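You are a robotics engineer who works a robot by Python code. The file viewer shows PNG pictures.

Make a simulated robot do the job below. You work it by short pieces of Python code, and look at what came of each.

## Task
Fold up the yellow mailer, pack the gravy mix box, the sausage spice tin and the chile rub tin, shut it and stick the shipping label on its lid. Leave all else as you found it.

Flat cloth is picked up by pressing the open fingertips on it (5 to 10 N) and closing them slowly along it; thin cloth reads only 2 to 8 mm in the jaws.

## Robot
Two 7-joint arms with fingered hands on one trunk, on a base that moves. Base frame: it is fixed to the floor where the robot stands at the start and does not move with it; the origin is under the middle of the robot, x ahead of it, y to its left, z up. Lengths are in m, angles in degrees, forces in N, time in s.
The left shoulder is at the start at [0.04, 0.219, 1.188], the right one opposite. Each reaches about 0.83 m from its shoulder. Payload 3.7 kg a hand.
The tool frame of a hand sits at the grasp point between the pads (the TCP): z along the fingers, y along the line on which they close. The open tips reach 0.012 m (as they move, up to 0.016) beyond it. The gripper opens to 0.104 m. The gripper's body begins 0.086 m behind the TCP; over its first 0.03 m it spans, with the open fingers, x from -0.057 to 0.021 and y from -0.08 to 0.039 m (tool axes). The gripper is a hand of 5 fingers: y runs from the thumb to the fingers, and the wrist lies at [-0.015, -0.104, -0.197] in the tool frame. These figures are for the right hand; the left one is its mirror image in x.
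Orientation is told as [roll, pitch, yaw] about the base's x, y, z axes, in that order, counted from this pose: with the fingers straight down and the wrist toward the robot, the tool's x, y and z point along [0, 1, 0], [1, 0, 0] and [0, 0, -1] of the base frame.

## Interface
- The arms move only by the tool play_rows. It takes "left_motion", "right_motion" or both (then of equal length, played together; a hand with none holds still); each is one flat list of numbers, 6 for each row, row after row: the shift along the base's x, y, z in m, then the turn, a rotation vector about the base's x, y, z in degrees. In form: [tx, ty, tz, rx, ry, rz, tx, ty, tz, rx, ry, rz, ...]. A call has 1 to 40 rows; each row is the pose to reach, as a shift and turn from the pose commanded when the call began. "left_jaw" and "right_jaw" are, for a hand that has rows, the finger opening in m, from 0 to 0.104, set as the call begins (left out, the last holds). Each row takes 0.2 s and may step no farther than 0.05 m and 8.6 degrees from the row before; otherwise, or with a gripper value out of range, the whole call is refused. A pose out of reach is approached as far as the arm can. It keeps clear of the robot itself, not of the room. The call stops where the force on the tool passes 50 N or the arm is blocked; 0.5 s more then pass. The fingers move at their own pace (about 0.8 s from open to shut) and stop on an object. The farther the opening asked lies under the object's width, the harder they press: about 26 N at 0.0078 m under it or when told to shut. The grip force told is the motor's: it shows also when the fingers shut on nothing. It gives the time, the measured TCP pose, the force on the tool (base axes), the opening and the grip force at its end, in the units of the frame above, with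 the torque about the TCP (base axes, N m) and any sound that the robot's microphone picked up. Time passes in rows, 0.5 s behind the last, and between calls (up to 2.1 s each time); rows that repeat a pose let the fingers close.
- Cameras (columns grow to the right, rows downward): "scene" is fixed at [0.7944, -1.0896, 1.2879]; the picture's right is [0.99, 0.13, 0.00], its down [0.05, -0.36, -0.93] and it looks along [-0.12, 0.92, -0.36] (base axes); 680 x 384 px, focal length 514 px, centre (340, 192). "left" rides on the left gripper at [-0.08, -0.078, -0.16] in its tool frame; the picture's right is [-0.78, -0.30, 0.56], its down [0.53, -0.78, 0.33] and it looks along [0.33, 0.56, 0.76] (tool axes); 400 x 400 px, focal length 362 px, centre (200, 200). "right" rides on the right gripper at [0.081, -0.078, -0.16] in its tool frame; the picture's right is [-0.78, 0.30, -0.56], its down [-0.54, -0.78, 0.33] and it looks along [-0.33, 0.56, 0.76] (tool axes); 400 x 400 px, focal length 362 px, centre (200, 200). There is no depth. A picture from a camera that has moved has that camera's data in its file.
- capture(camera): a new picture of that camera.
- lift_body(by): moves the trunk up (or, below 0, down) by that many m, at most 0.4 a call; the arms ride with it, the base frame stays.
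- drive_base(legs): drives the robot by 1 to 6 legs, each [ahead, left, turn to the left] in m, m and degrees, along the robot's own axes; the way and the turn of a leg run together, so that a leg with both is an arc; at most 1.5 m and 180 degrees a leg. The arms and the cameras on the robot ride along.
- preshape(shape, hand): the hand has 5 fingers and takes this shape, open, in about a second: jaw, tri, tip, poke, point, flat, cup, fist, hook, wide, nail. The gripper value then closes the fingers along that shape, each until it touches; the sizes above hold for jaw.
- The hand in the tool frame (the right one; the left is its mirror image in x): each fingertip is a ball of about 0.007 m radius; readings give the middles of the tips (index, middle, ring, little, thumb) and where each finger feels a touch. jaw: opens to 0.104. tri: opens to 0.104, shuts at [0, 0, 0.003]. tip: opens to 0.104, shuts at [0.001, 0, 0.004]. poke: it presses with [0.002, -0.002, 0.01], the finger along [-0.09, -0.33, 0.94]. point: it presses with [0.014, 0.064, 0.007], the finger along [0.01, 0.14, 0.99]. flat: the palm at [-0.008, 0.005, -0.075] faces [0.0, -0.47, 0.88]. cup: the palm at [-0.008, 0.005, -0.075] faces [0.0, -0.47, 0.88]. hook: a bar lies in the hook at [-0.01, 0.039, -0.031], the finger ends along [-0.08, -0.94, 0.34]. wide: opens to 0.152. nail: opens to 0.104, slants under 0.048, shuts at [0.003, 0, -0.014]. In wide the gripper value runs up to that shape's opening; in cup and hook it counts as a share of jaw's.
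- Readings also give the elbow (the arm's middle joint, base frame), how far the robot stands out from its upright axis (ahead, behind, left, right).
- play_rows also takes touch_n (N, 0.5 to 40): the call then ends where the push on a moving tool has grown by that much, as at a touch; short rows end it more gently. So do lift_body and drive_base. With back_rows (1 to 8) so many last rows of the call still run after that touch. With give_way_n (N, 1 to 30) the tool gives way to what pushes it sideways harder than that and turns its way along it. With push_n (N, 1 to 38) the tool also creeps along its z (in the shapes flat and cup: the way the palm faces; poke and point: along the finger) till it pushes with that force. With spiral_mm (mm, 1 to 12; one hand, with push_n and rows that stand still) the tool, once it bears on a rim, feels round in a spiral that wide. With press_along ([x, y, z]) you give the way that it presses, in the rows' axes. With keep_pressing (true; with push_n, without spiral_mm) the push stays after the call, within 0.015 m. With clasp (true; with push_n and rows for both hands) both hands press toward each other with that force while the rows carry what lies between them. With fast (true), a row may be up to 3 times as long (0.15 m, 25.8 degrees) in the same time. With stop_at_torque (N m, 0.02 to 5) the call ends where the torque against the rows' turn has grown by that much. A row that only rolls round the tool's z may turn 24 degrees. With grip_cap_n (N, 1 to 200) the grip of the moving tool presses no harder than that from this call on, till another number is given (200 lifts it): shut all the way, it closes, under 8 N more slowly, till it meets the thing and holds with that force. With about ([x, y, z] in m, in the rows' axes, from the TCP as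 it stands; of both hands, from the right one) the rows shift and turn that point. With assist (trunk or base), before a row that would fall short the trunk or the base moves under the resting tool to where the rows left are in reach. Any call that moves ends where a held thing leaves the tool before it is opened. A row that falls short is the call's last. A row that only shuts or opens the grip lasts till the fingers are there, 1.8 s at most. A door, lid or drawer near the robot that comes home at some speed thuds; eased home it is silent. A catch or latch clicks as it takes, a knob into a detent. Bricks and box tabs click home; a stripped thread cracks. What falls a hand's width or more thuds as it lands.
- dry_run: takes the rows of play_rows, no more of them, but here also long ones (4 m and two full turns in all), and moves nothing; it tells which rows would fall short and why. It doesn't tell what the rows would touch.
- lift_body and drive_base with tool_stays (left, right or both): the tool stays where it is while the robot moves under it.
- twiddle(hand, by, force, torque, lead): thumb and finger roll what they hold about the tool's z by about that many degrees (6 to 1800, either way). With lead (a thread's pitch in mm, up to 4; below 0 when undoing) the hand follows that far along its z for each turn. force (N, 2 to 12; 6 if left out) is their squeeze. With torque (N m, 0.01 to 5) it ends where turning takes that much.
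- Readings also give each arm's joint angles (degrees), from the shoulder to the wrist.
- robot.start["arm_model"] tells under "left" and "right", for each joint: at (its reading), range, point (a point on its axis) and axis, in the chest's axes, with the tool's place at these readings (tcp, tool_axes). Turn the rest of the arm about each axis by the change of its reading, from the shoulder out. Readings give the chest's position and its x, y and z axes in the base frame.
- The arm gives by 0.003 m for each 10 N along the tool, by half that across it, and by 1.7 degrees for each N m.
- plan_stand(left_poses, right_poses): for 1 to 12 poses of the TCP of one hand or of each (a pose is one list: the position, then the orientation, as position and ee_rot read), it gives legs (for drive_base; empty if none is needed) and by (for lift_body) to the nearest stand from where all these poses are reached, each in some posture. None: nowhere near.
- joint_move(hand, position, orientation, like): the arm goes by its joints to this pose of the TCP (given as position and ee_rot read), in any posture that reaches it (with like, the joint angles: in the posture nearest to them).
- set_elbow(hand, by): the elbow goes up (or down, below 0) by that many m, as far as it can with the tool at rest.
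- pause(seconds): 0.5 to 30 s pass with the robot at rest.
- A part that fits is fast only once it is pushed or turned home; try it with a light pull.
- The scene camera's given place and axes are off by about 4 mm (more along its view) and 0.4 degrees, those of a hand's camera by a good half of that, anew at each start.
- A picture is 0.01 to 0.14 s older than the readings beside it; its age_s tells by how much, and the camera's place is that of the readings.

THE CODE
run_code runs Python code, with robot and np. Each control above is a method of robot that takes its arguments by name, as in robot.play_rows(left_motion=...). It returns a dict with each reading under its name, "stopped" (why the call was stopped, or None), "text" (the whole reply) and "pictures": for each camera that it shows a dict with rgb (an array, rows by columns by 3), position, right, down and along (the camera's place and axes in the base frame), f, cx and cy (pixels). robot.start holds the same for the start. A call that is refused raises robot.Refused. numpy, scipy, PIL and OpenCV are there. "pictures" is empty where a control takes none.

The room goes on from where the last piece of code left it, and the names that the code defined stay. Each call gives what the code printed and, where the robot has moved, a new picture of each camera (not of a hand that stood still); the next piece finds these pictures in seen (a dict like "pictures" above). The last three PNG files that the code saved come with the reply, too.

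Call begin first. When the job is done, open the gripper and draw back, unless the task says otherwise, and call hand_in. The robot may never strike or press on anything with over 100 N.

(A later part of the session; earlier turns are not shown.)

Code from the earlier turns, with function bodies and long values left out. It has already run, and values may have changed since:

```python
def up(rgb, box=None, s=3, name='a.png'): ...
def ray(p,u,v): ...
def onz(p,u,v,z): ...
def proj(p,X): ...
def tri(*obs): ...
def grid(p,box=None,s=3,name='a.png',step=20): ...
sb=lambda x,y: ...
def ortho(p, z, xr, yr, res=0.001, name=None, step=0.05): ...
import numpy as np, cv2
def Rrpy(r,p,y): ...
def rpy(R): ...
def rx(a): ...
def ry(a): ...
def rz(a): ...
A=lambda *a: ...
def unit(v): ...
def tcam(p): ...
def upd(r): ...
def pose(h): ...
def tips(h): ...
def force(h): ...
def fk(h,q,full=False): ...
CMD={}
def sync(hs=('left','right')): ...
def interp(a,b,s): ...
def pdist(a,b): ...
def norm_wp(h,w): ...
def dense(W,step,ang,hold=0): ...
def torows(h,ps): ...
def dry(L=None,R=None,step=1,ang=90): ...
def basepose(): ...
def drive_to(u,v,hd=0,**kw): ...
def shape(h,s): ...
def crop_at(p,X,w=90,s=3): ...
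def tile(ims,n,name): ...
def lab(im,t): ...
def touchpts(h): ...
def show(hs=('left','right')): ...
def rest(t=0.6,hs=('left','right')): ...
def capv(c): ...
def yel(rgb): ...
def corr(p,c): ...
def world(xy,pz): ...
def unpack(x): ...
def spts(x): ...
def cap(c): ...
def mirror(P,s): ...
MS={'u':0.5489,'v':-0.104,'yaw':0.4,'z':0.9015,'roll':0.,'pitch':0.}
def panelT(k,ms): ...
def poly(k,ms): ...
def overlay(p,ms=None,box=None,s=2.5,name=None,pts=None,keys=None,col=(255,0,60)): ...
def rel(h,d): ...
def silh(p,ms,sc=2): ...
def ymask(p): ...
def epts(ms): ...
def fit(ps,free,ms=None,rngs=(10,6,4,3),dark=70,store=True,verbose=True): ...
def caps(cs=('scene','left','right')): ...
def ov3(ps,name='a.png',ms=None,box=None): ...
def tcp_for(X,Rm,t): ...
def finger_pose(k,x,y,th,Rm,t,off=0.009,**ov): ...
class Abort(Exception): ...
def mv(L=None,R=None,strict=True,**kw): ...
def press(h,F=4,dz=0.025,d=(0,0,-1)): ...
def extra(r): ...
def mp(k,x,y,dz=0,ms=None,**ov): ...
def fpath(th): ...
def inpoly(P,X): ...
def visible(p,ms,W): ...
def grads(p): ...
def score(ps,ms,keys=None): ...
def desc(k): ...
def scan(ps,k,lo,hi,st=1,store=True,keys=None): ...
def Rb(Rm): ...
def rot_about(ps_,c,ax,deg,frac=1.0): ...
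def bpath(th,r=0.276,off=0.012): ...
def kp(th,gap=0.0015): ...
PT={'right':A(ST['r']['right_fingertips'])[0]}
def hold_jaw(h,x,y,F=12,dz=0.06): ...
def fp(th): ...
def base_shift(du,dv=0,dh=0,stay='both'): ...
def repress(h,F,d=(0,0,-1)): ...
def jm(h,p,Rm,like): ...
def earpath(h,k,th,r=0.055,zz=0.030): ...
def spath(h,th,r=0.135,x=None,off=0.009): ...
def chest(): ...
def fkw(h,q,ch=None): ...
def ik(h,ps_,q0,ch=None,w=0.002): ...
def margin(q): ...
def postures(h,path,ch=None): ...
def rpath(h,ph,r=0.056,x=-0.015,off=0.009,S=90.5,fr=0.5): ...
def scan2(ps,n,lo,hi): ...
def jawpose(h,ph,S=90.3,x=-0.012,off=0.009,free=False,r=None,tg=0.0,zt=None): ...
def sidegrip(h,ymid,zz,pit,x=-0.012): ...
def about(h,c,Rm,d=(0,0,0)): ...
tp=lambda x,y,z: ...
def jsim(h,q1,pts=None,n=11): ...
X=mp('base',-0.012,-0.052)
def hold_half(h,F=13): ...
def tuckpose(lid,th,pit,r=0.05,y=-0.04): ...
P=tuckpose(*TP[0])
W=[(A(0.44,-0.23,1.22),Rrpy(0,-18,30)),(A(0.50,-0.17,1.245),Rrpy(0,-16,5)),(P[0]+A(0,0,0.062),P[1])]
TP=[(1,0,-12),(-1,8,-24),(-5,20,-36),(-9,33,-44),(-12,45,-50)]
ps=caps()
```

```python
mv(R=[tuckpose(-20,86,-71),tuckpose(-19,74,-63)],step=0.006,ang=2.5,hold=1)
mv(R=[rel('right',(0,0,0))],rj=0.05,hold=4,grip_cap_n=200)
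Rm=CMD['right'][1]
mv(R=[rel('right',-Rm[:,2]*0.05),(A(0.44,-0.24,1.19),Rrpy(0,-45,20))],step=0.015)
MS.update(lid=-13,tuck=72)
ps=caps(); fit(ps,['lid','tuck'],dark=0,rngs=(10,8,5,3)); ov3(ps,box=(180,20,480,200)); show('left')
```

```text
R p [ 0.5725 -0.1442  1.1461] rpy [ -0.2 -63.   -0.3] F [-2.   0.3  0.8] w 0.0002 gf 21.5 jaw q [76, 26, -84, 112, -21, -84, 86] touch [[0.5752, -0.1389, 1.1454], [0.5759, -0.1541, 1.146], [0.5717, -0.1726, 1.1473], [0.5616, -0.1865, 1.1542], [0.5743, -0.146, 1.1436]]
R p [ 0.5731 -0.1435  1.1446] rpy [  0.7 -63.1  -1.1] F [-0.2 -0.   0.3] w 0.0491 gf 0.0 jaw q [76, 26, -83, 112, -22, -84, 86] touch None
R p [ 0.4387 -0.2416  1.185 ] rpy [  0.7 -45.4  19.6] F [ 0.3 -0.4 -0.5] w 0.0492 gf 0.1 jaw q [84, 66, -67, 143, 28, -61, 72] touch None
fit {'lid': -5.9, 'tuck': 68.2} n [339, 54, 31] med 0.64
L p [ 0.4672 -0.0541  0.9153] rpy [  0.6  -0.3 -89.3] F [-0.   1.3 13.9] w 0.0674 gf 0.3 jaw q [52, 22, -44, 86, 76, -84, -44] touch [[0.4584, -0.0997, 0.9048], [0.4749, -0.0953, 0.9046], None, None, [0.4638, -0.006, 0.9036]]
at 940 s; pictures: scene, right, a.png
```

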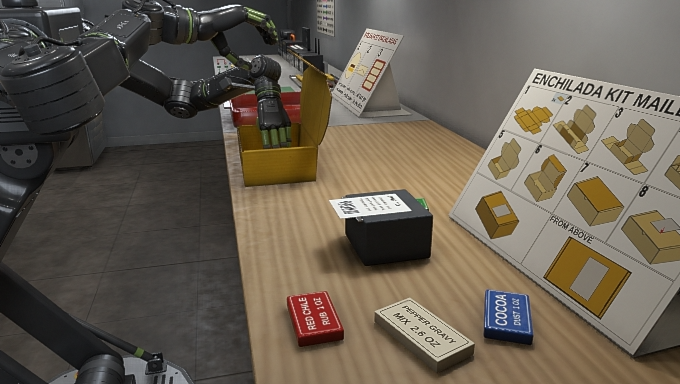

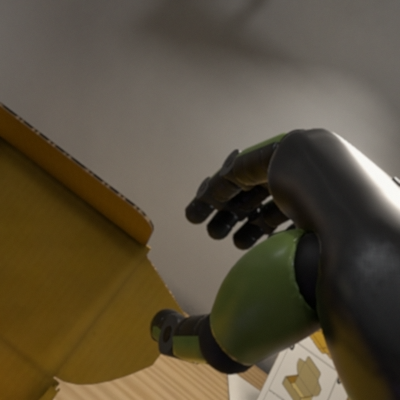

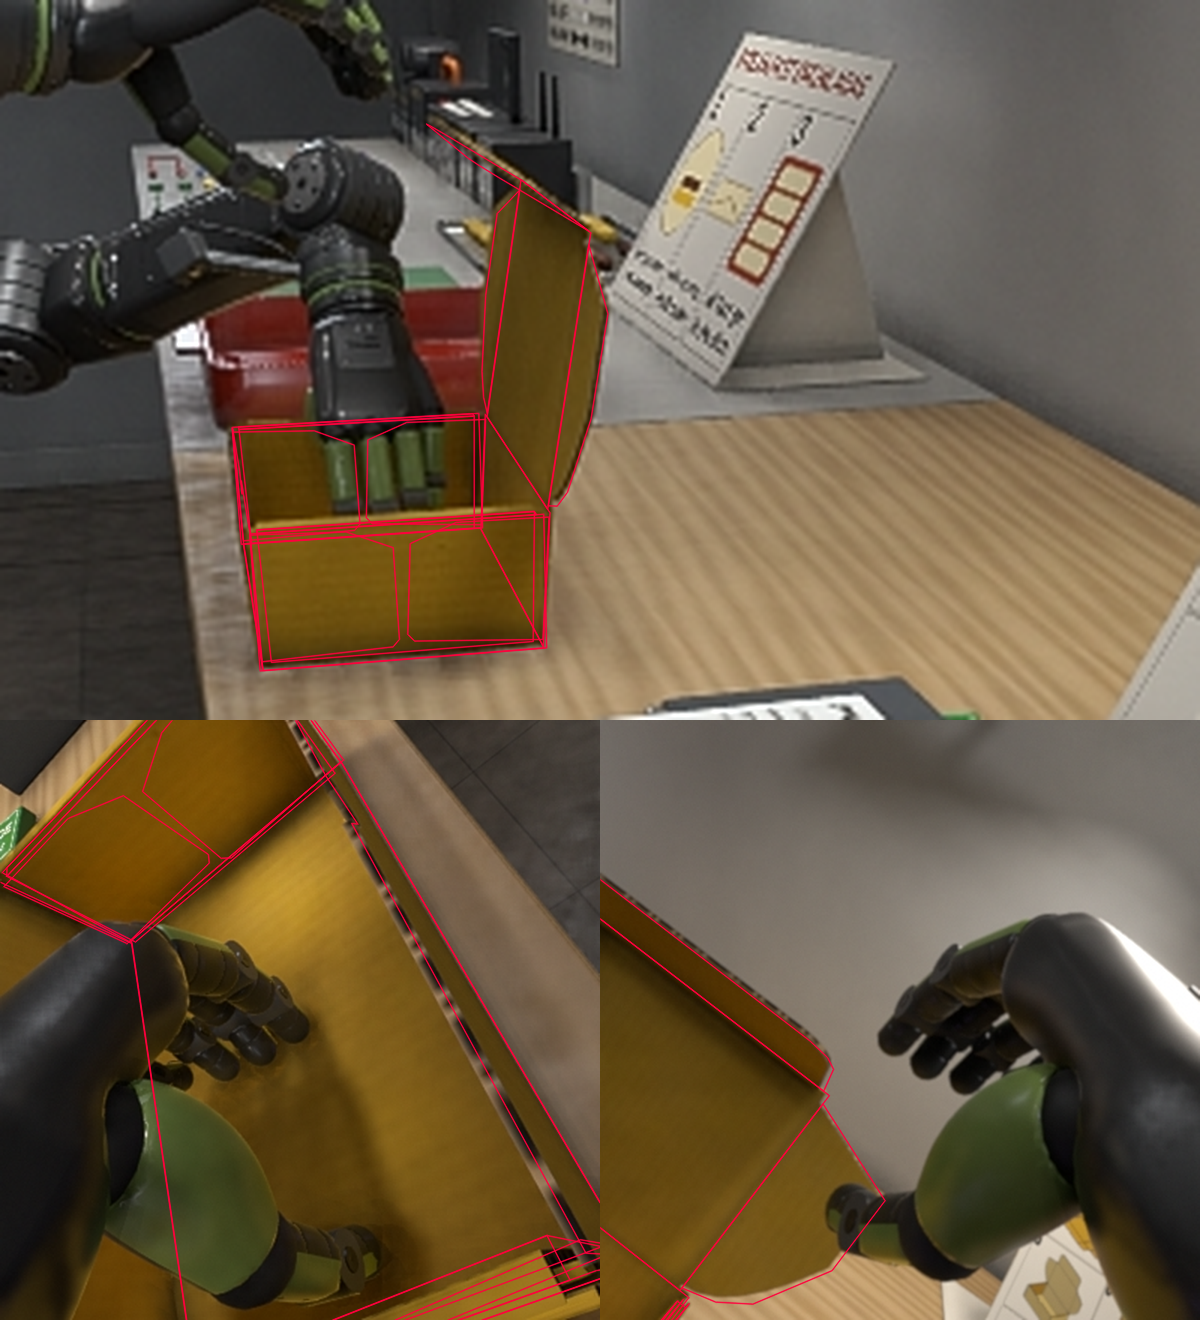

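```python
sync('left')
mv(L=[rel('left',(0,0,0.018))],step=0.006,quiet=True)
X=mp('base',-0.010,0.022); Rm=Rb(Rrpy(0,-1.2,-88))
mv(L=[(A(X[0],X[1],0.928),Rm)],step=0.01,quiet=True)
mv(L=[A(X[0],X[1],0.923)],lj=0.104,hold=3,quiet=True)
press('left',18)
mv(R=[(A(0.46,-0.32,1.17),Rrpy(0,-30,55)),(A(0.47,-0.38,1.12),Rrpy(0,-25,80))],step=0.02)
shape('right','point')
def flappath(h,th,lid,r=0.048,hh=0.058,pit=-25,yaw=None,off=0.009):
    s=1 if h=='left' else -1; k='dL' if s>0 else 'dR'
    X=mp(k,0.155+hh,s*(0.11+r),-off,**{k:th,'lid':lid})
    yaw=np.interp(th,[0,40,95],[92,90,82]) if yaw is None else yaw
    Rm=Rb(Rrpy(0,pit,-s*yaw)); return (tcp_for(X,Rm,PT[h]),Rm)
l0=MS['lid']
FP=[(-25,l0),(-10,l0),(0,l0),(15,l0+6),(30,l0+11),(45,l0+10),(60,l0+7),(75,l0+4),(88,l0+1),(98,l0)]
PP=[flappath('right',*a) for a in FP]
print(np.array([p[0]+p[1]@PT['right'] for p in PP]).round(3))
postures('right',PP)
ps=caps(); fit(ps,['u','v','yaw','lid','tuck'],dark=0,rngs=(5,3)); ov3(ps,box=(180,20,480,200))
```

```text
NOTE ['stopped in row 3 (left hand): the held thing left the tool; the commanded pose is now the measured one']
Traceback (most recent call last):
  File "code117", line 2, in <module>
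    mv(L=[rel('left',(0,0,0.018))],step=0.006,quiet=True)
    ~~^^^^^^^^^^^^^^^^^^^^^^^^^^^^^^^^^^^^^^^^^^^^^^^^^^^
  File "code27", line 8, in mv
    if r['stopped'] or 'out of reach' in r['text']: raise Abort(r['stopped'] or 'reach')
                                                    ^^^^^^^^^^^^^^^^^^^^^^^^^^^^^^^^^^^^
Abort: stopped in row 3 (left hand): the held thing left the tool; the commanded pose is now the measured one
at 941 s; pictures: scene, left
```

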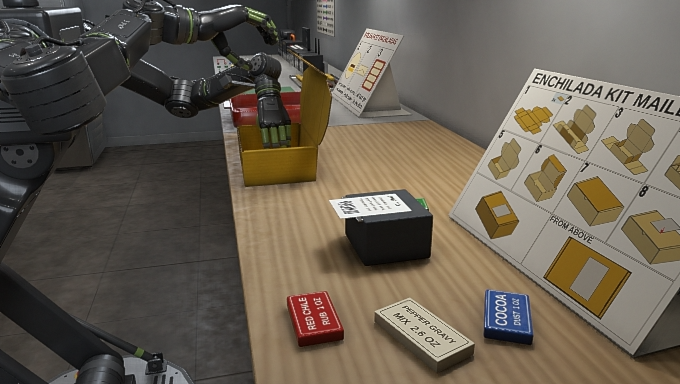

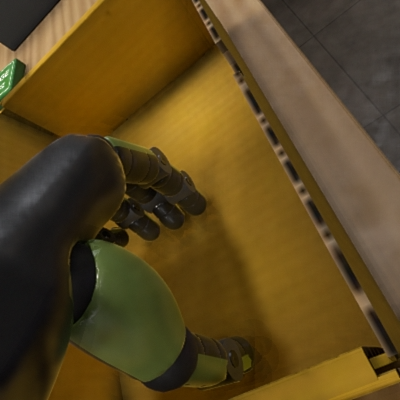

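```python
sync('left'); show('left')
X=mp('base',-0.010,0.022); Rm=Rb(Rrpy(0,-1.2,-88))
p=CMD['left'][0]
mv(L=[A(p[0],p[1],0.93),(A(X[0],X[1],0.93),Rm)],step=0.01,quiet=True)
mv(L=[A(X[0],X[1],0.924)],lj=0.104,hold=3,quiet=True)
press('left',18)
mv(R=[(A(0.46,-0.32,1.17),Rrpy(0,-30,55)),(A(0.47,-0.38,1.12),Rrpy(0,-25,80))],step=0.02)
shape('right','point')
def flappath(h,th,lid,r=0.048,hh=0.058,pit=-25,yaw=None,off=0.009):
    s=1 if h=='left' else -1; k='dL' if s>0 else 'dR'
    X=mp(k,0.155+hh,s*(0.11+r),-off,**{k:th,'lid':lid})
    yaw=np.interp(th,[0,40,95],[92,90,82]) if yaw is None else yaw
    Rm=Rb(Rrpy(0,pit,-s*yaw)); return (tcp_for(X,Rm,PT[h]),Rm)
l0=MS['lid']
FP=[(-25,l0),(-10,l0),(0,l0),(15,l0+6),(30,l0+11),(45,l0+10),(60,l0+7),(75,l0+4),(88,l0+1),(98,l0)]
PP=[flappath('right',*a) for a in FP]
print(np.array([p[0]+p[1]@PT['right'] for p in PP]).round(3))
postures('right',PP)
ps=caps(); fit(ps,['u','v','yaw','lid','tuck'],dark=0,rngs=(5,3)); ov3(ps,box=(180,20,480,200))
```

```text
L p [ 0.4682 -0.0544  0.9187] rpy [  0.1  -0.1 -89.4] F [ 1.8 -0.5  0.6] w 0.0686 gf 0.0 jaw q [52, 23, -44, 87, 77, -85, -43] touch None
L p [ 0.4641 -0.0795  0.9118] rpy [  0.7  -1.7 -89. ] F [-1.9  3.8 18.8] w 0.0957 gf 0.0 jaw q [51, 20, -45, 86, 75, -82, -42] touch [None, [0.4731, -0.1412, 0.9031], None, None, [0.4584, -0.0143, 0.9031]]
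R p [ 0.4708 -0.3806  1.115 ] rpy [  0.1 -25.7  80.1] F [ 0.9 -0.5 -0.4] w 0.0492 gf 0.0 jaw q [82, 64, -67, 77, 140, -78, -67] touch None
right point []
[[ 0.594 -0.253  1.031]
 [ 0.582 -0.259  1.033]
 [ 0.574 -0.261  1.034]
 [ 0.556 -0.262  1.037]
 [ 0.538 -0.259  1.037]
 [ 0.528 -0.253  1.037]
 [ 0.522 -0.244  1.039]
 [ 0.518 -0.234  1.041]
 [ 0.518 -0.223  1.044]
 [ 0.518 -0.215  1.044]]
fit {'u': 0.4749, 'v': -0.103, 'yaw': -0.5, 'lid': -5.7, 'tuck': 67.7} n [305, 58, 164] med 0.52
at 957 s; pictures: scene, right, left, a.png
```

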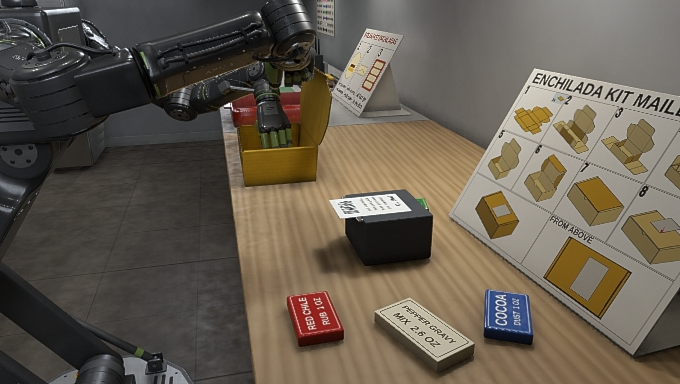

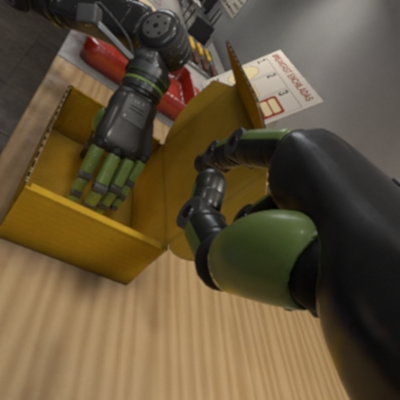

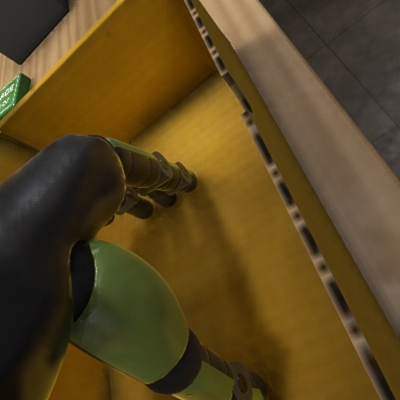

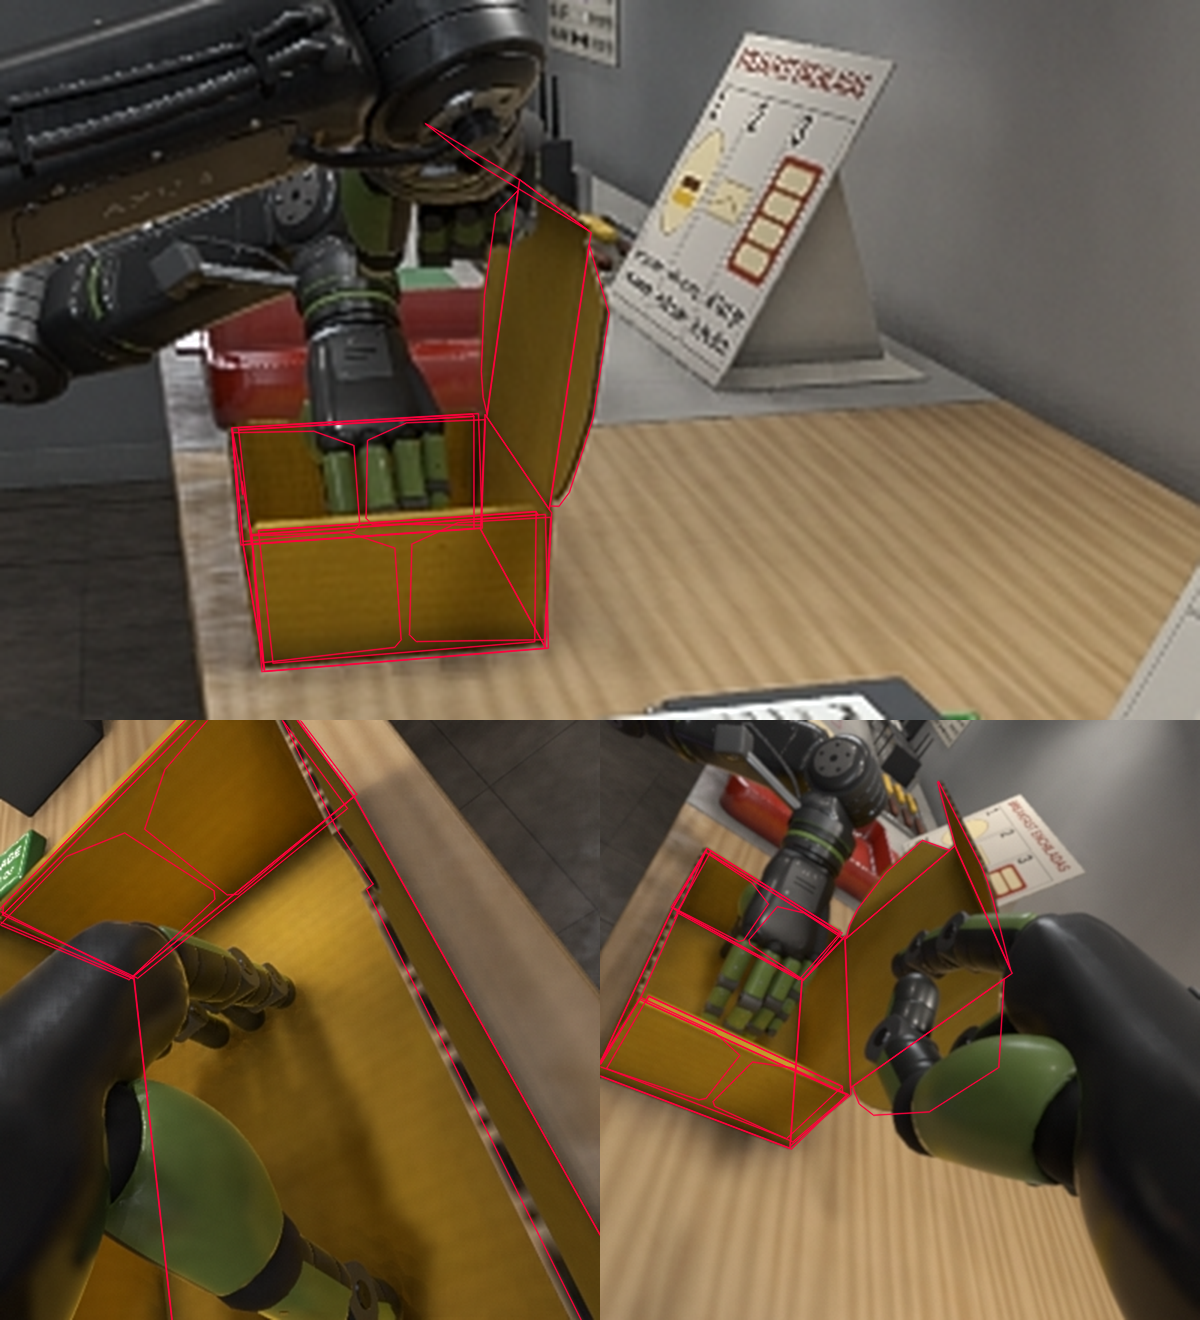

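```python
base_shift(0.085,-0.01,0,stay='both')
repress('left',18)
l0=MS['lid']
FP=[(-25,l0),(-10,l0),(0,l0),(15,l0+6),(30,l0+11),(45,l0+10),(60,l0+7),(75,l0+4),(88,l0+1),(98,l0)]
PP=[flappath('right',*a) for a in FP]
postures('right',PP)
W=[(PP[0][0]+A(-0.06,-0.075,0.04),PP[0][1]),(PP[0][0]+A(0,-0.07,0.02),PP[0][1]),PP[0]]
r=dry(R=W+PP[1:])
if 'every row' in r['text']: mv(R=W,step=0.02)
ps=caps(); fit(ps,['u','v','yaw','lid','tuck'],dark=0,rngs=(5,3)); ov3(ps,box=(180,20,480,200))
```

```text
base (array([ 0.0641, -0.1126,  0.    ]), -0.3000000000000007) None []
L p [ 0.4656 -0.0816  0.9127] rpy [  1.2  -1.6 -89. ] F [-1.2  1.  17.8] w 0.0948 gf 0.0 jaw q [43, 28, -44, 109, 73, -82, -31] touch [None, [0.4741, -0.1442, 0.9035], None, None, [0.4603, -0.018, 0.9028]]
[  56.   20.   -4.   57.   83. -109.  -73.] -> [  36.   20.    4.   97.   84. -105.  -47.] margin 4 True elbow [ 0.36 -0.44  1.04] [ 0.29 -0.44  0.96]
[ 60.  32. -30.  57. 106. -96. -74.] -> [ 41.  44. -23.  97. 106. -78. -50.] margin 19 True elbow [ 0.34 -0.49  1.07] [ 0.26 -0.55  1.03]
[  57.   27.  -18.   57.   96. -102.  -73.] -> [ 37.  33. -10.  97.  96. -90. -47.] margin 13 True elbow [ 0.35 -0.47  1.05] [ 0.27 -0.5   0.99]
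[ 65.  37. -46.  57. 119. -89. -77.] -> [ 51.  54. -42.  97. 118. -66. -55.] margin 26 True elbow [ 0.34 -0.51  1.09] [ 0.26 -0.58  1.08]
[ 71.  41. -62.  57. -49.  84.  99.] -> [ 64.  60. -62.  98. -51.  58. 119.] margin 31 True elbow [ 0.34 -0.53  1.12] [ 0.26 -0.6   1.12]
[ 59.  31. -26.  57. 103. -98. -74.] -> [ 39.  41. -19.  97. 103. -81. -49.] margin 17 True elbow [ 0.35 -0.49  1.06] [ 0.27 -0.54  1.02]
[ 64.  37. -45.  57. -62.  90. 103.] -> [ 50.  54. -41.  97. -63.  67. 126.] margin 25 True elbow [ 0.34 -0.51  1.09] [ 0.26 -0.58  1.08]
[  56.   21.   -6.   57.   85. -108.  -73.] -> [  36.   22.    2.   97.   86. -103.  -47.] margin 5 True elbow [ 0.36 -0.44  1.04] [ 0.29 -0.45  0.96]
every row is in reach
right fingertips at the last pose, as now bent (base frame): [[0.561, -0.015, 1.04], [0.603, -0.096, 1.063], [0.62, -0.098, 1.066], [0.632, -0.097, 1.069], [0.566, -0.056, 1.051]]
R p [ 0.6097 -0.3102  1.0013] rpy [  0.4 -25.5  91.2] F [-0.3 -0.1 -0.6] w 0.0002 gf 0.0 point q [74, 42, -69, 57, 136, -81, -83] touch None
fit {'u': 0.4754, 'v': -0.1053, 'yaw': -0.7, 'lid': -4.6, 'tuck': 57.9} n [245, 73, 72] med 0.69
at 970 s; pictures: scene, right, a.png
```

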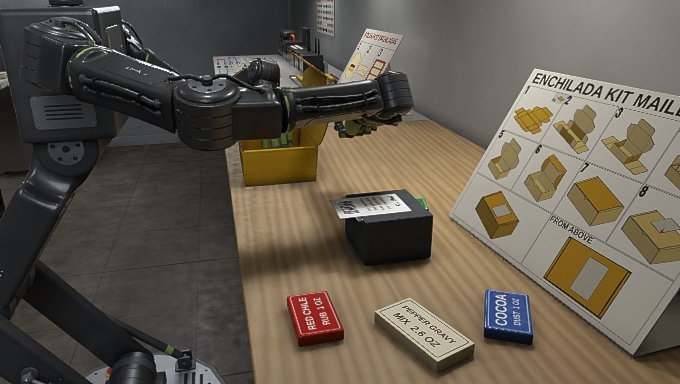

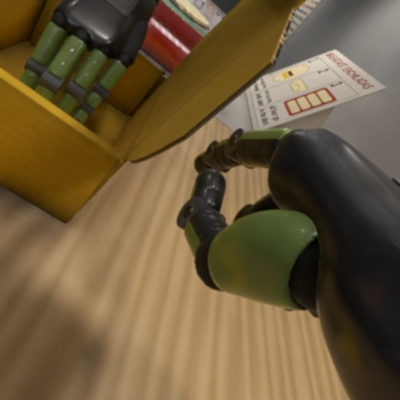

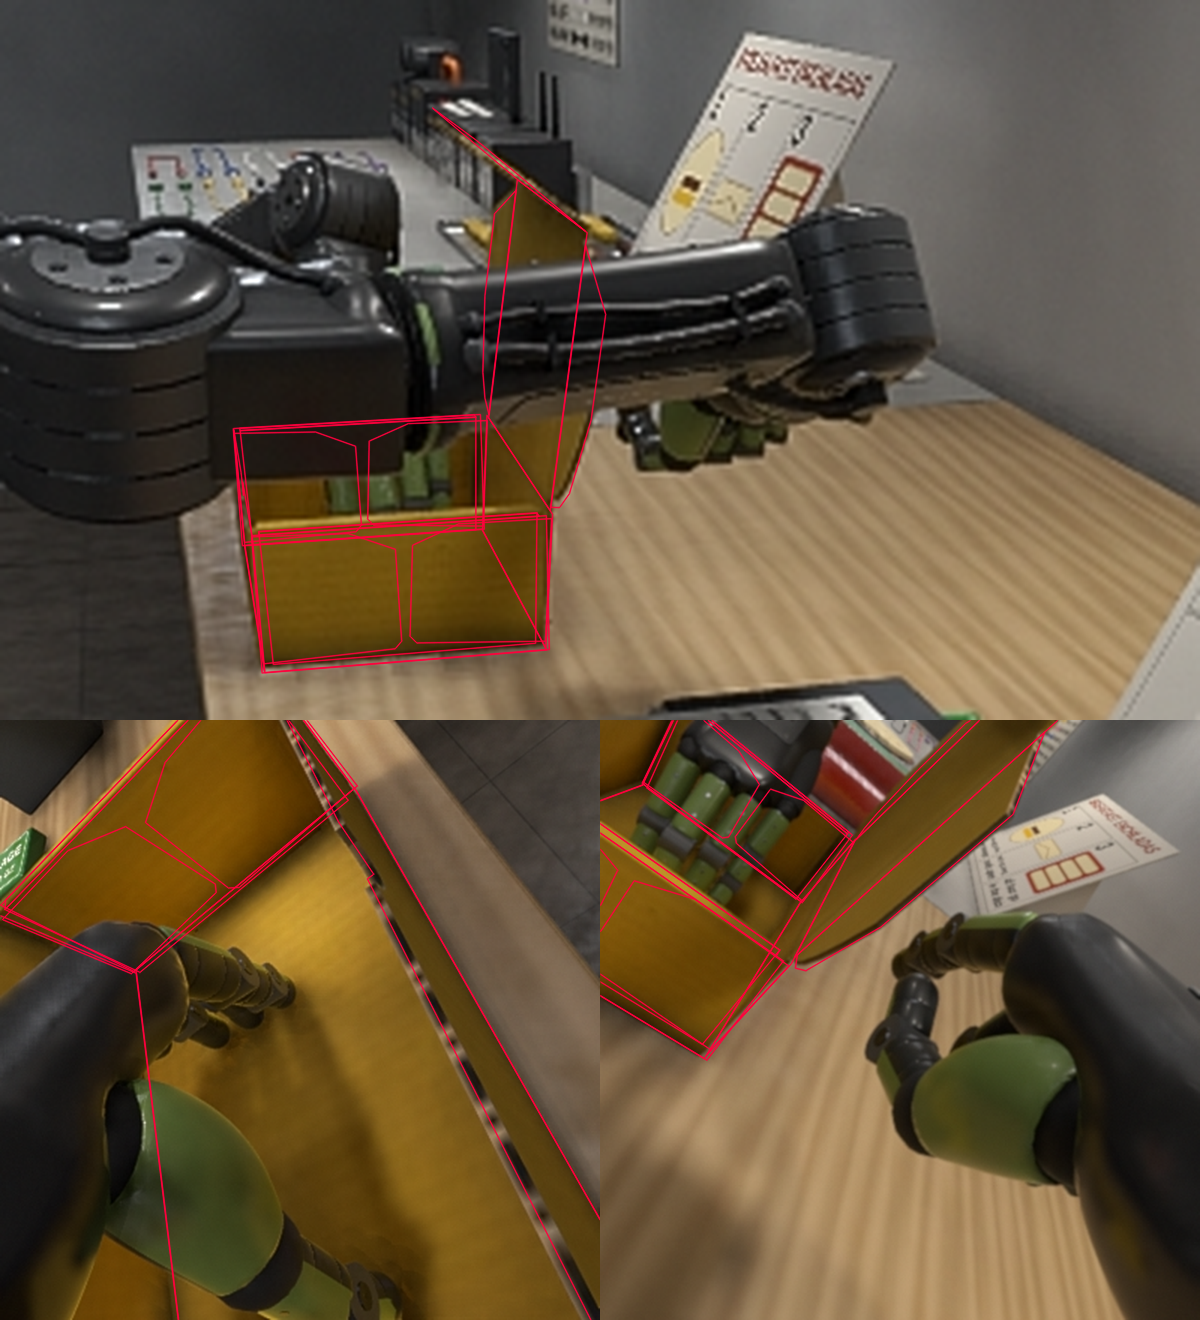

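```python
MS.update(tuck=66,lid=-5.5,v=-0.104); l0=-5.5
FP=[(-10,l0),(0,l0),(15,l0+6),(30,l0+11),(45,l0+10),(60,l0+7)]
mv(R=[flappath('right',*a) for a in FP],step=0.006,hold=1)
ps=caps(); MS.update(dR=52,lid=3); fit(ps,['lid','dR'],dark=0,rngs=(10,8,5,3)); ov3(ps,box=(180,20,480,200)); show('left')
```

```text
R p [ 0.5336 -0.3059  1.0069] rpy [  0.3 -25.6  86.2] F [ 1.1 -2.5 -0.2] w 0.0002 gf 0.1 point q [67, 60, -67, 88, 137, -65, -73] touch [[0.5171, -0.2404, 1.0327], None, None, None, None]
fit {'lid': 10.7, 'dR': 52.0} n [245, 77, 93] med 0.72
L p [ 0.4669 -0.0822  0.9129] rpy [  1.2  -1.7 -88.7] F [-2.3  2.1 17.8] w 0.0937 gf 0.1 jaw q [42, 28, -44, 109, 72, -82, -31] touch [None, [0.4754, -0.1454, 0.9025], None, None, [0.4614, -0.0181, 0.903]]
at 977 s; pictures: scene, right, a.png
```

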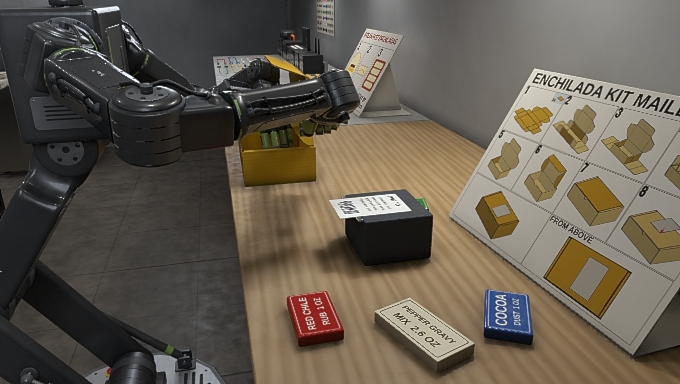

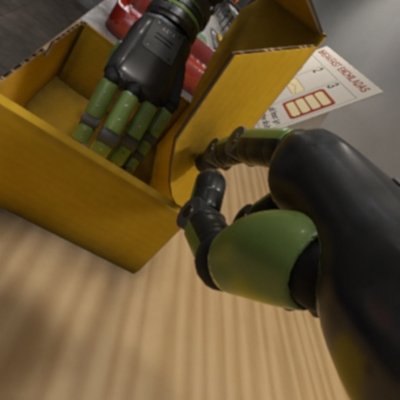

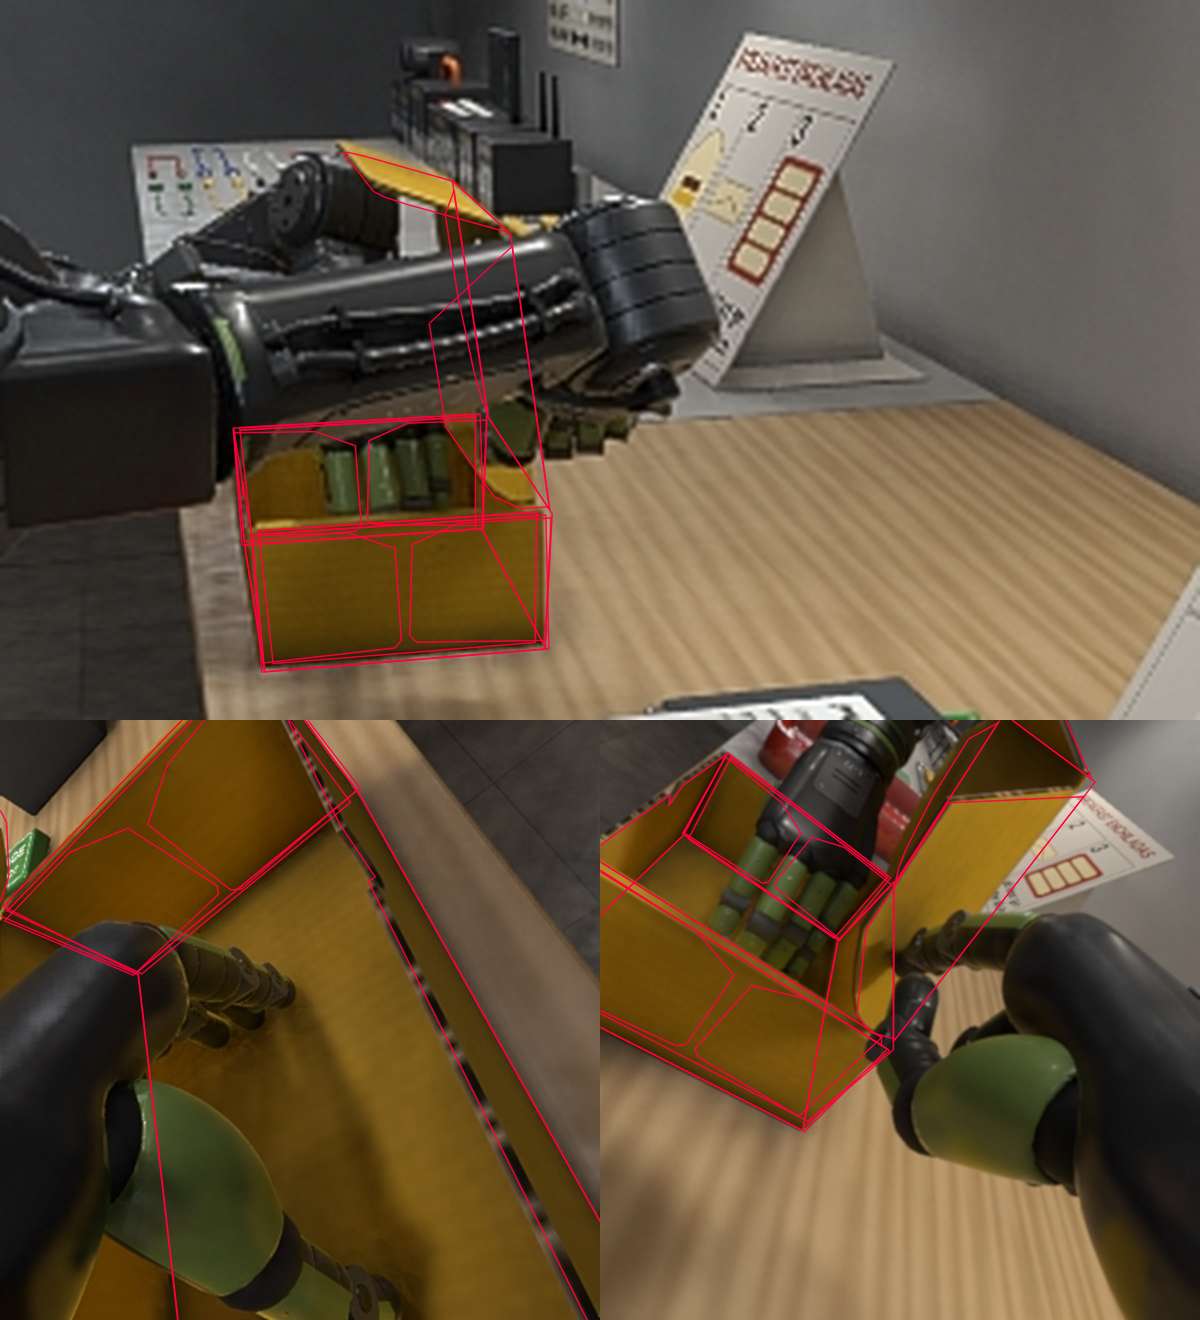

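```python
mv(R=[flappath('right',*a) for a in [(72,l0+6),(84,l0+4),(93,l0+2),(100,l0+1)]],step=0.005,hold=1)
ps=caps(); MS.update(dR=92,lid=0); fit(ps,['lid','dR','B','tuck'],dark=0,rngs=(10,8,5,3)); ov3(ps,box=(180,20,480,200)); show('left')
```

```text
R p [ 0.5211 -0.2754  1.0112] rpy [  0.3 -25.8  81.5] F [ 0.1 -2.7 -0.8] w 0.0002 gf 0.0 point q [67, 62, -68, 98, 133, -55, -64] touch [[0.5216, -0.2091, 1.0374], None, None, None, None]
fit {'lid': -3.5, 'dR': 89.5, 'B': 92.4, 'tuck': 71.2} n [235, 75, 117] med 0.7
L p [ 0.4662 -0.0811  0.9117] rpy [  1.2  -1.7 -88.7] F [-1.7  0.2 17.5] w 0.0938 gf 0.1 jaw q [42, 28, -44, 109, 72, -82, -31] touch [None, [0.4742, -0.1432, 0.9015], None, None, [0.4603, -0.0165, 0.9018]]
at 981 s; pictures: scene, right, a.png
```

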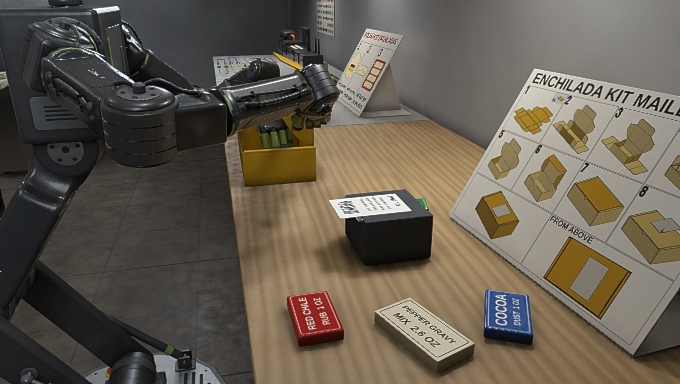

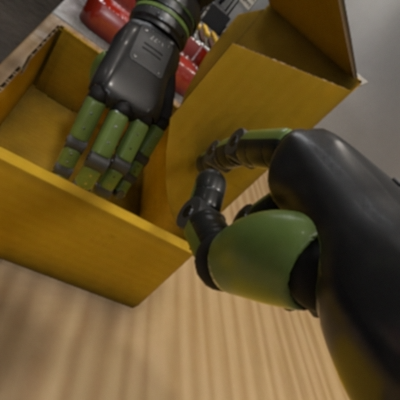

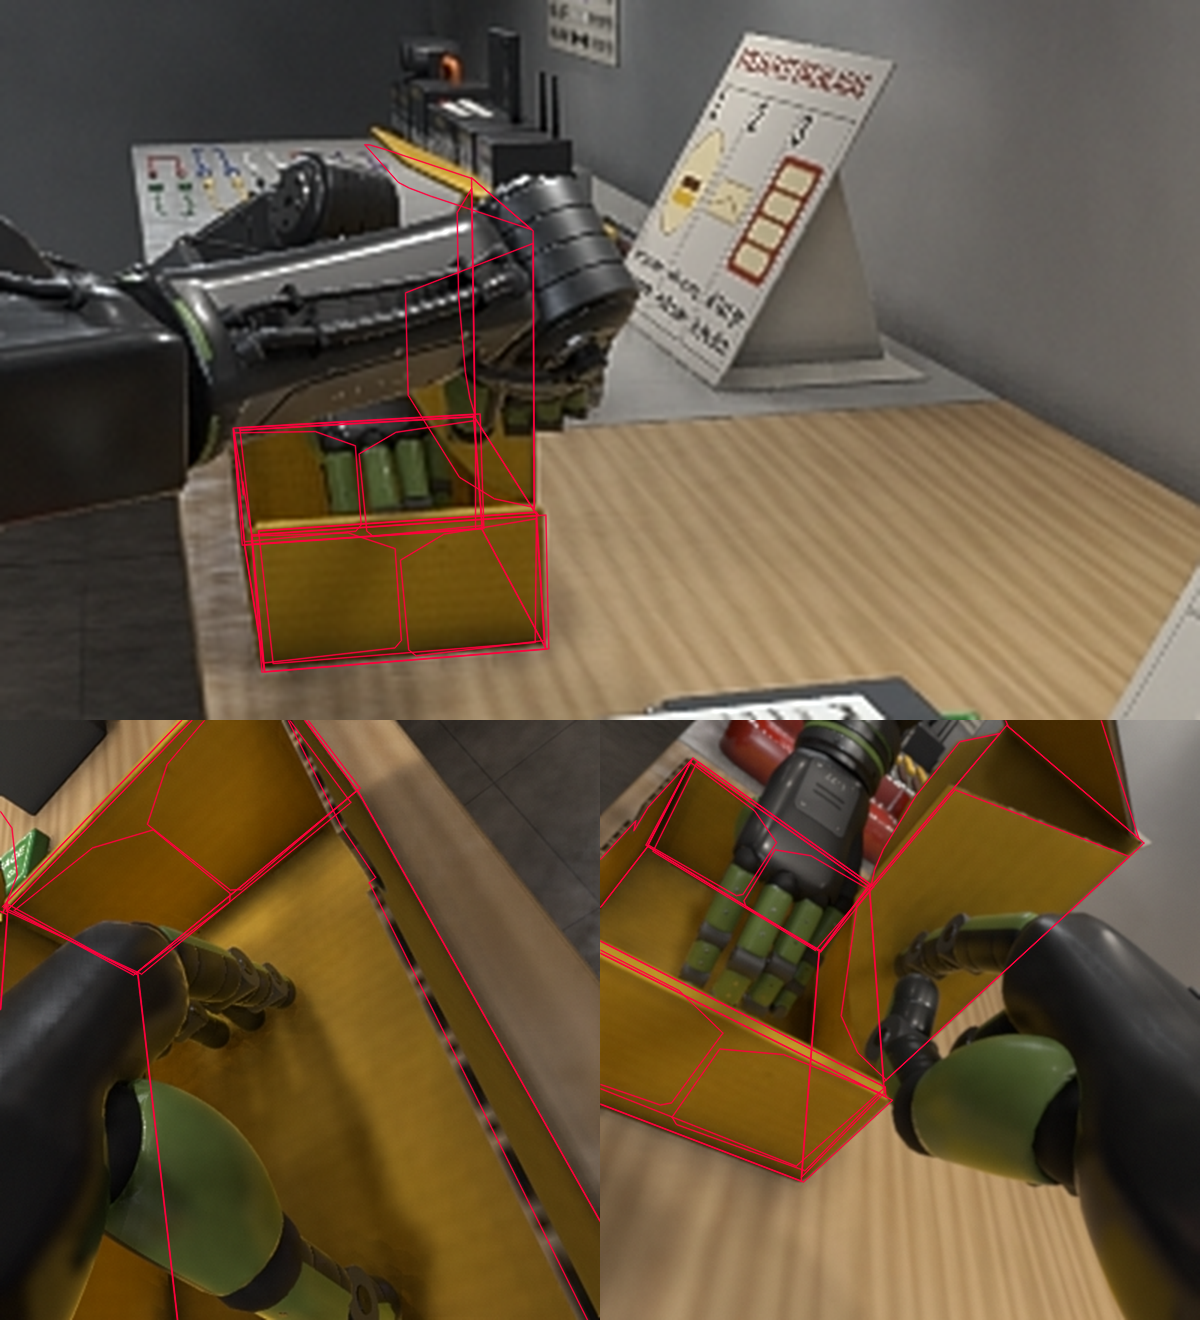

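```python
MS.update(B=87,lid=-5,tuck=67)
mv(R=[flappath('right',*a) for a in [(88,-5),(72,-5),(56,-5),(42,-5)]],step=0.008)
mv(R=[rel('right',(-0.03,-0.06,0.03)),(A(0.44,-0.35,1.07),Rrpy(0,-12,85))],step=0.02)
ps=caps(); MS.update(dR=60); fit(ps,['lid','dR','B','tuck'],dark=0,rngs=(10,8,5,3)); ov3(ps,box=(180,20,480,200))
shape('right','jaw'); show()
```

```text
R p [ 0.5507 -0.3141  1.0086] rpy [  0.1 -25.4  89. ] F [-0.1  0.3 -0.6] w 0.0002 gf 0.1 point q [69, 56, -68, 81, 137, -71, -76] touch None
R p [ 0.4405 -0.351   1.0656] rpy [  0.2 -12.8  84.9] F [ 0.4  0.2 -1.7] w 0.0002 gf 0.1 point q [79, 76, -68, 110, 131, -70, -55] touch None
fit {'lid': -3.4, 'dR': 43.1, 'B': 92.0, 'tuck': 67.1} n [317, 78, 168] med 0.63
right jaw []
L p [ 0.4665 -0.0821  0.9119] rpy [  1.4  -1.7 -88.8] F [-0.8  0.6 17.9] w 0.0947 gf 0.0 jaw q [43, 28, -44, 109, 73, -83, -30] touch [None, [0.475, -0.1437, 0.9025], None, None, [0.4616, -0.0171, 0.9017]]
R p [ 0.4408 -0.3513  1.0651] rpy [  0.3 -12.9  85. ] F [-0.4 -1.3  0.2] w 0.0935 gf 0.2 jaw q [79, 76, -68, 110, 131, -71, -55] touch None
at 990 s; pictures: scene, right, a.png
```

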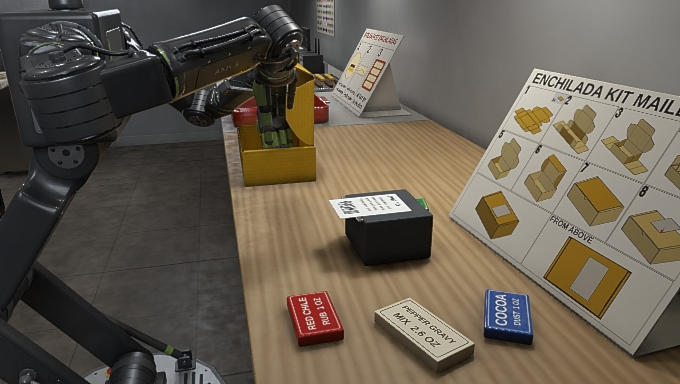

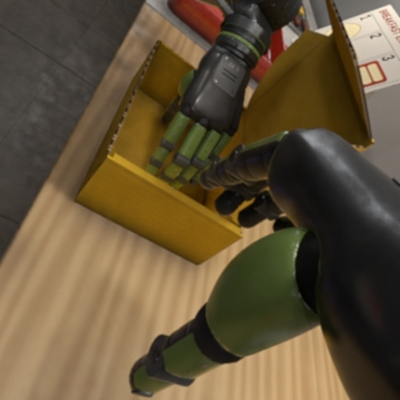

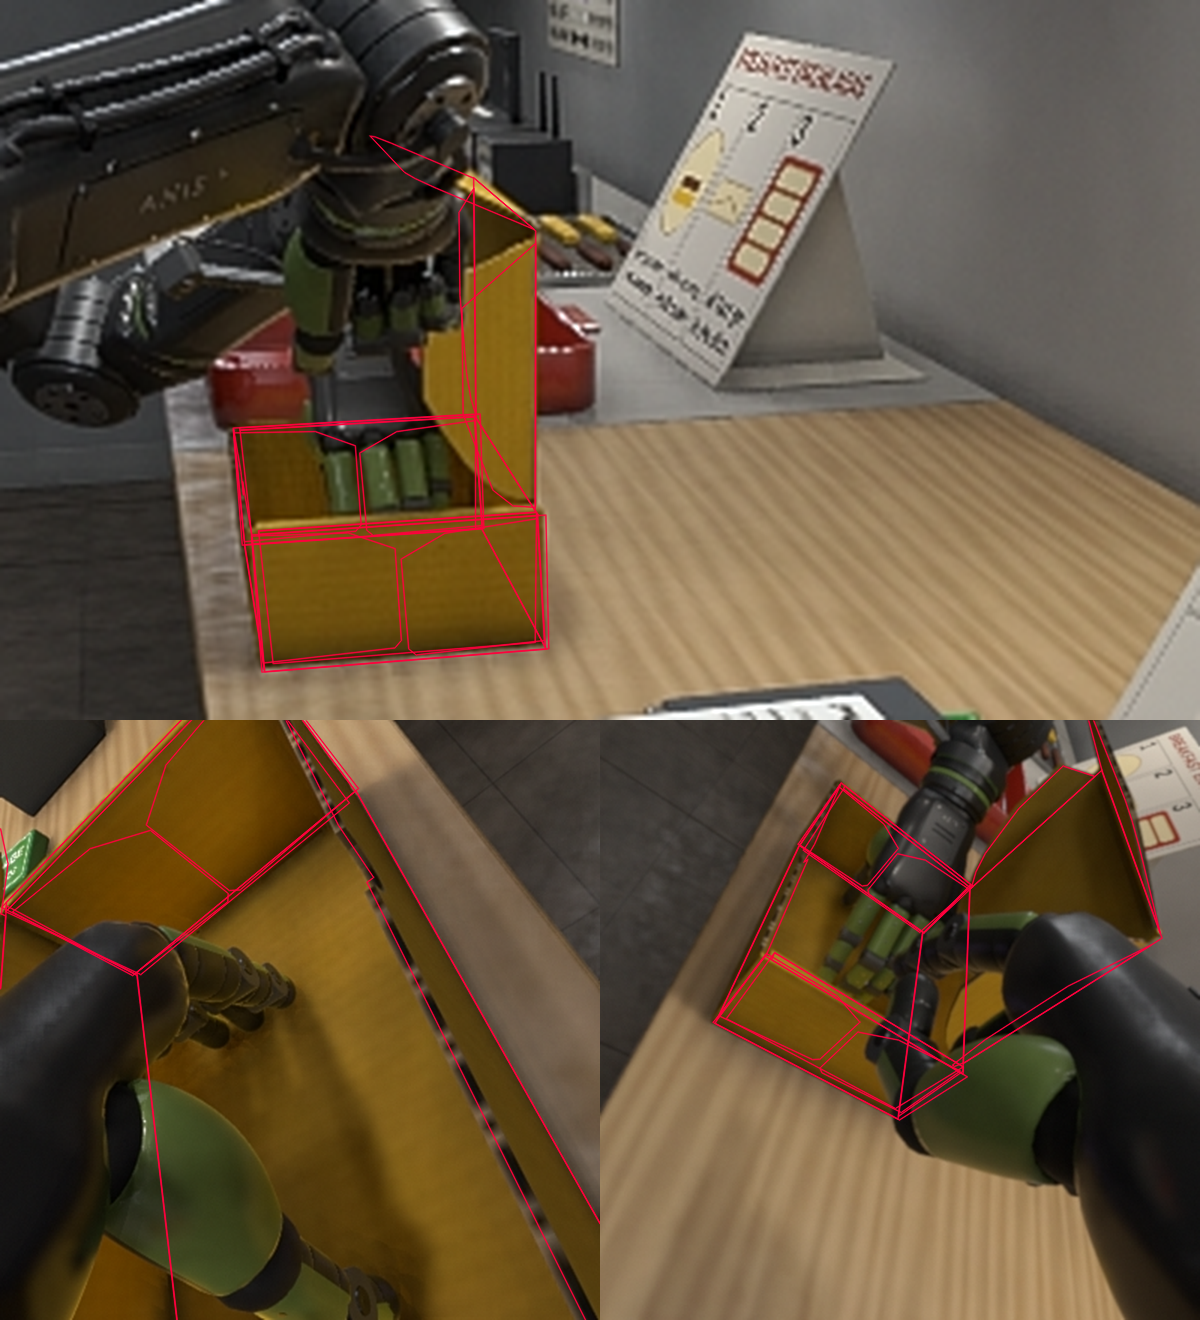

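```python
MS['dR']=63
base_shift(-0.10,0.0,0,stay='left')
repress('left',16)
ps=caps(); fit(ps,['u','v','yaw','lid','tuck'],dark=0,rngs=(5,3))
l0=MS['lid']; t0=MS['tuck']
P=tuckpose(l0,t0,-62,r=0.053)
W=[(A(0.38,-0.32,1.16),Rrpy(0,-35,50)),(P[0]-P[1][:,2]*0.075+A(0,-0.03,0),Rrpy(0,-58,8)),(P[0]-P[1][:,2]*0.05,P[1])]
r=dry(R=W+[P,tuckpose(-44,t0,-28,r=0.053)])
if 'every row' in r['text']: mv(R=W,rj=0.05,step=0.02)
ps=caps(); ov3(ps,box=(180,20,480,200))
```

```text
base (array([-0.0375, -0.1104,  0.    ]), -0.5) None []
L p [ 0.4713 -0.0837  0.9126] rpy [  1.7  -1.5 -89.3] F [ 2.8 -1.5 16.2] w 0.0955 gf 0.1 jaw q [53, 20, -44, 83, 76, -83, -46] touch [None, [0.479, -0.1463, 0.9021], None, None, [0.4667, -0.0198, 0.9033]]
fit {'u': 0.4753, 'v': -0.1028, 'yaw': -0.4, 'lid': -3.8, 'tuck': 67.6} n [321, 53, 158] med 0.6
right hand would fall short: row 2, 3 (row 2: joint 4 at its end (1 is at the shoulder); short by 0.077 m and 23.0 degrees; another posture of the arm reaches the last pose; with assist the robot looks for a place from which the rows are in reach)
right fingertips at the last pose, as now bent (base frame): [[0.684, 0.116, 1.165], [0.691, 0.1, 1.165], [0.696, 0.084, 1.169], [0.69, 0.066, 1.184], [0.588, 0.073, 1.111]]
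at 1000 s; pictures: scene, right, left, a.png
```

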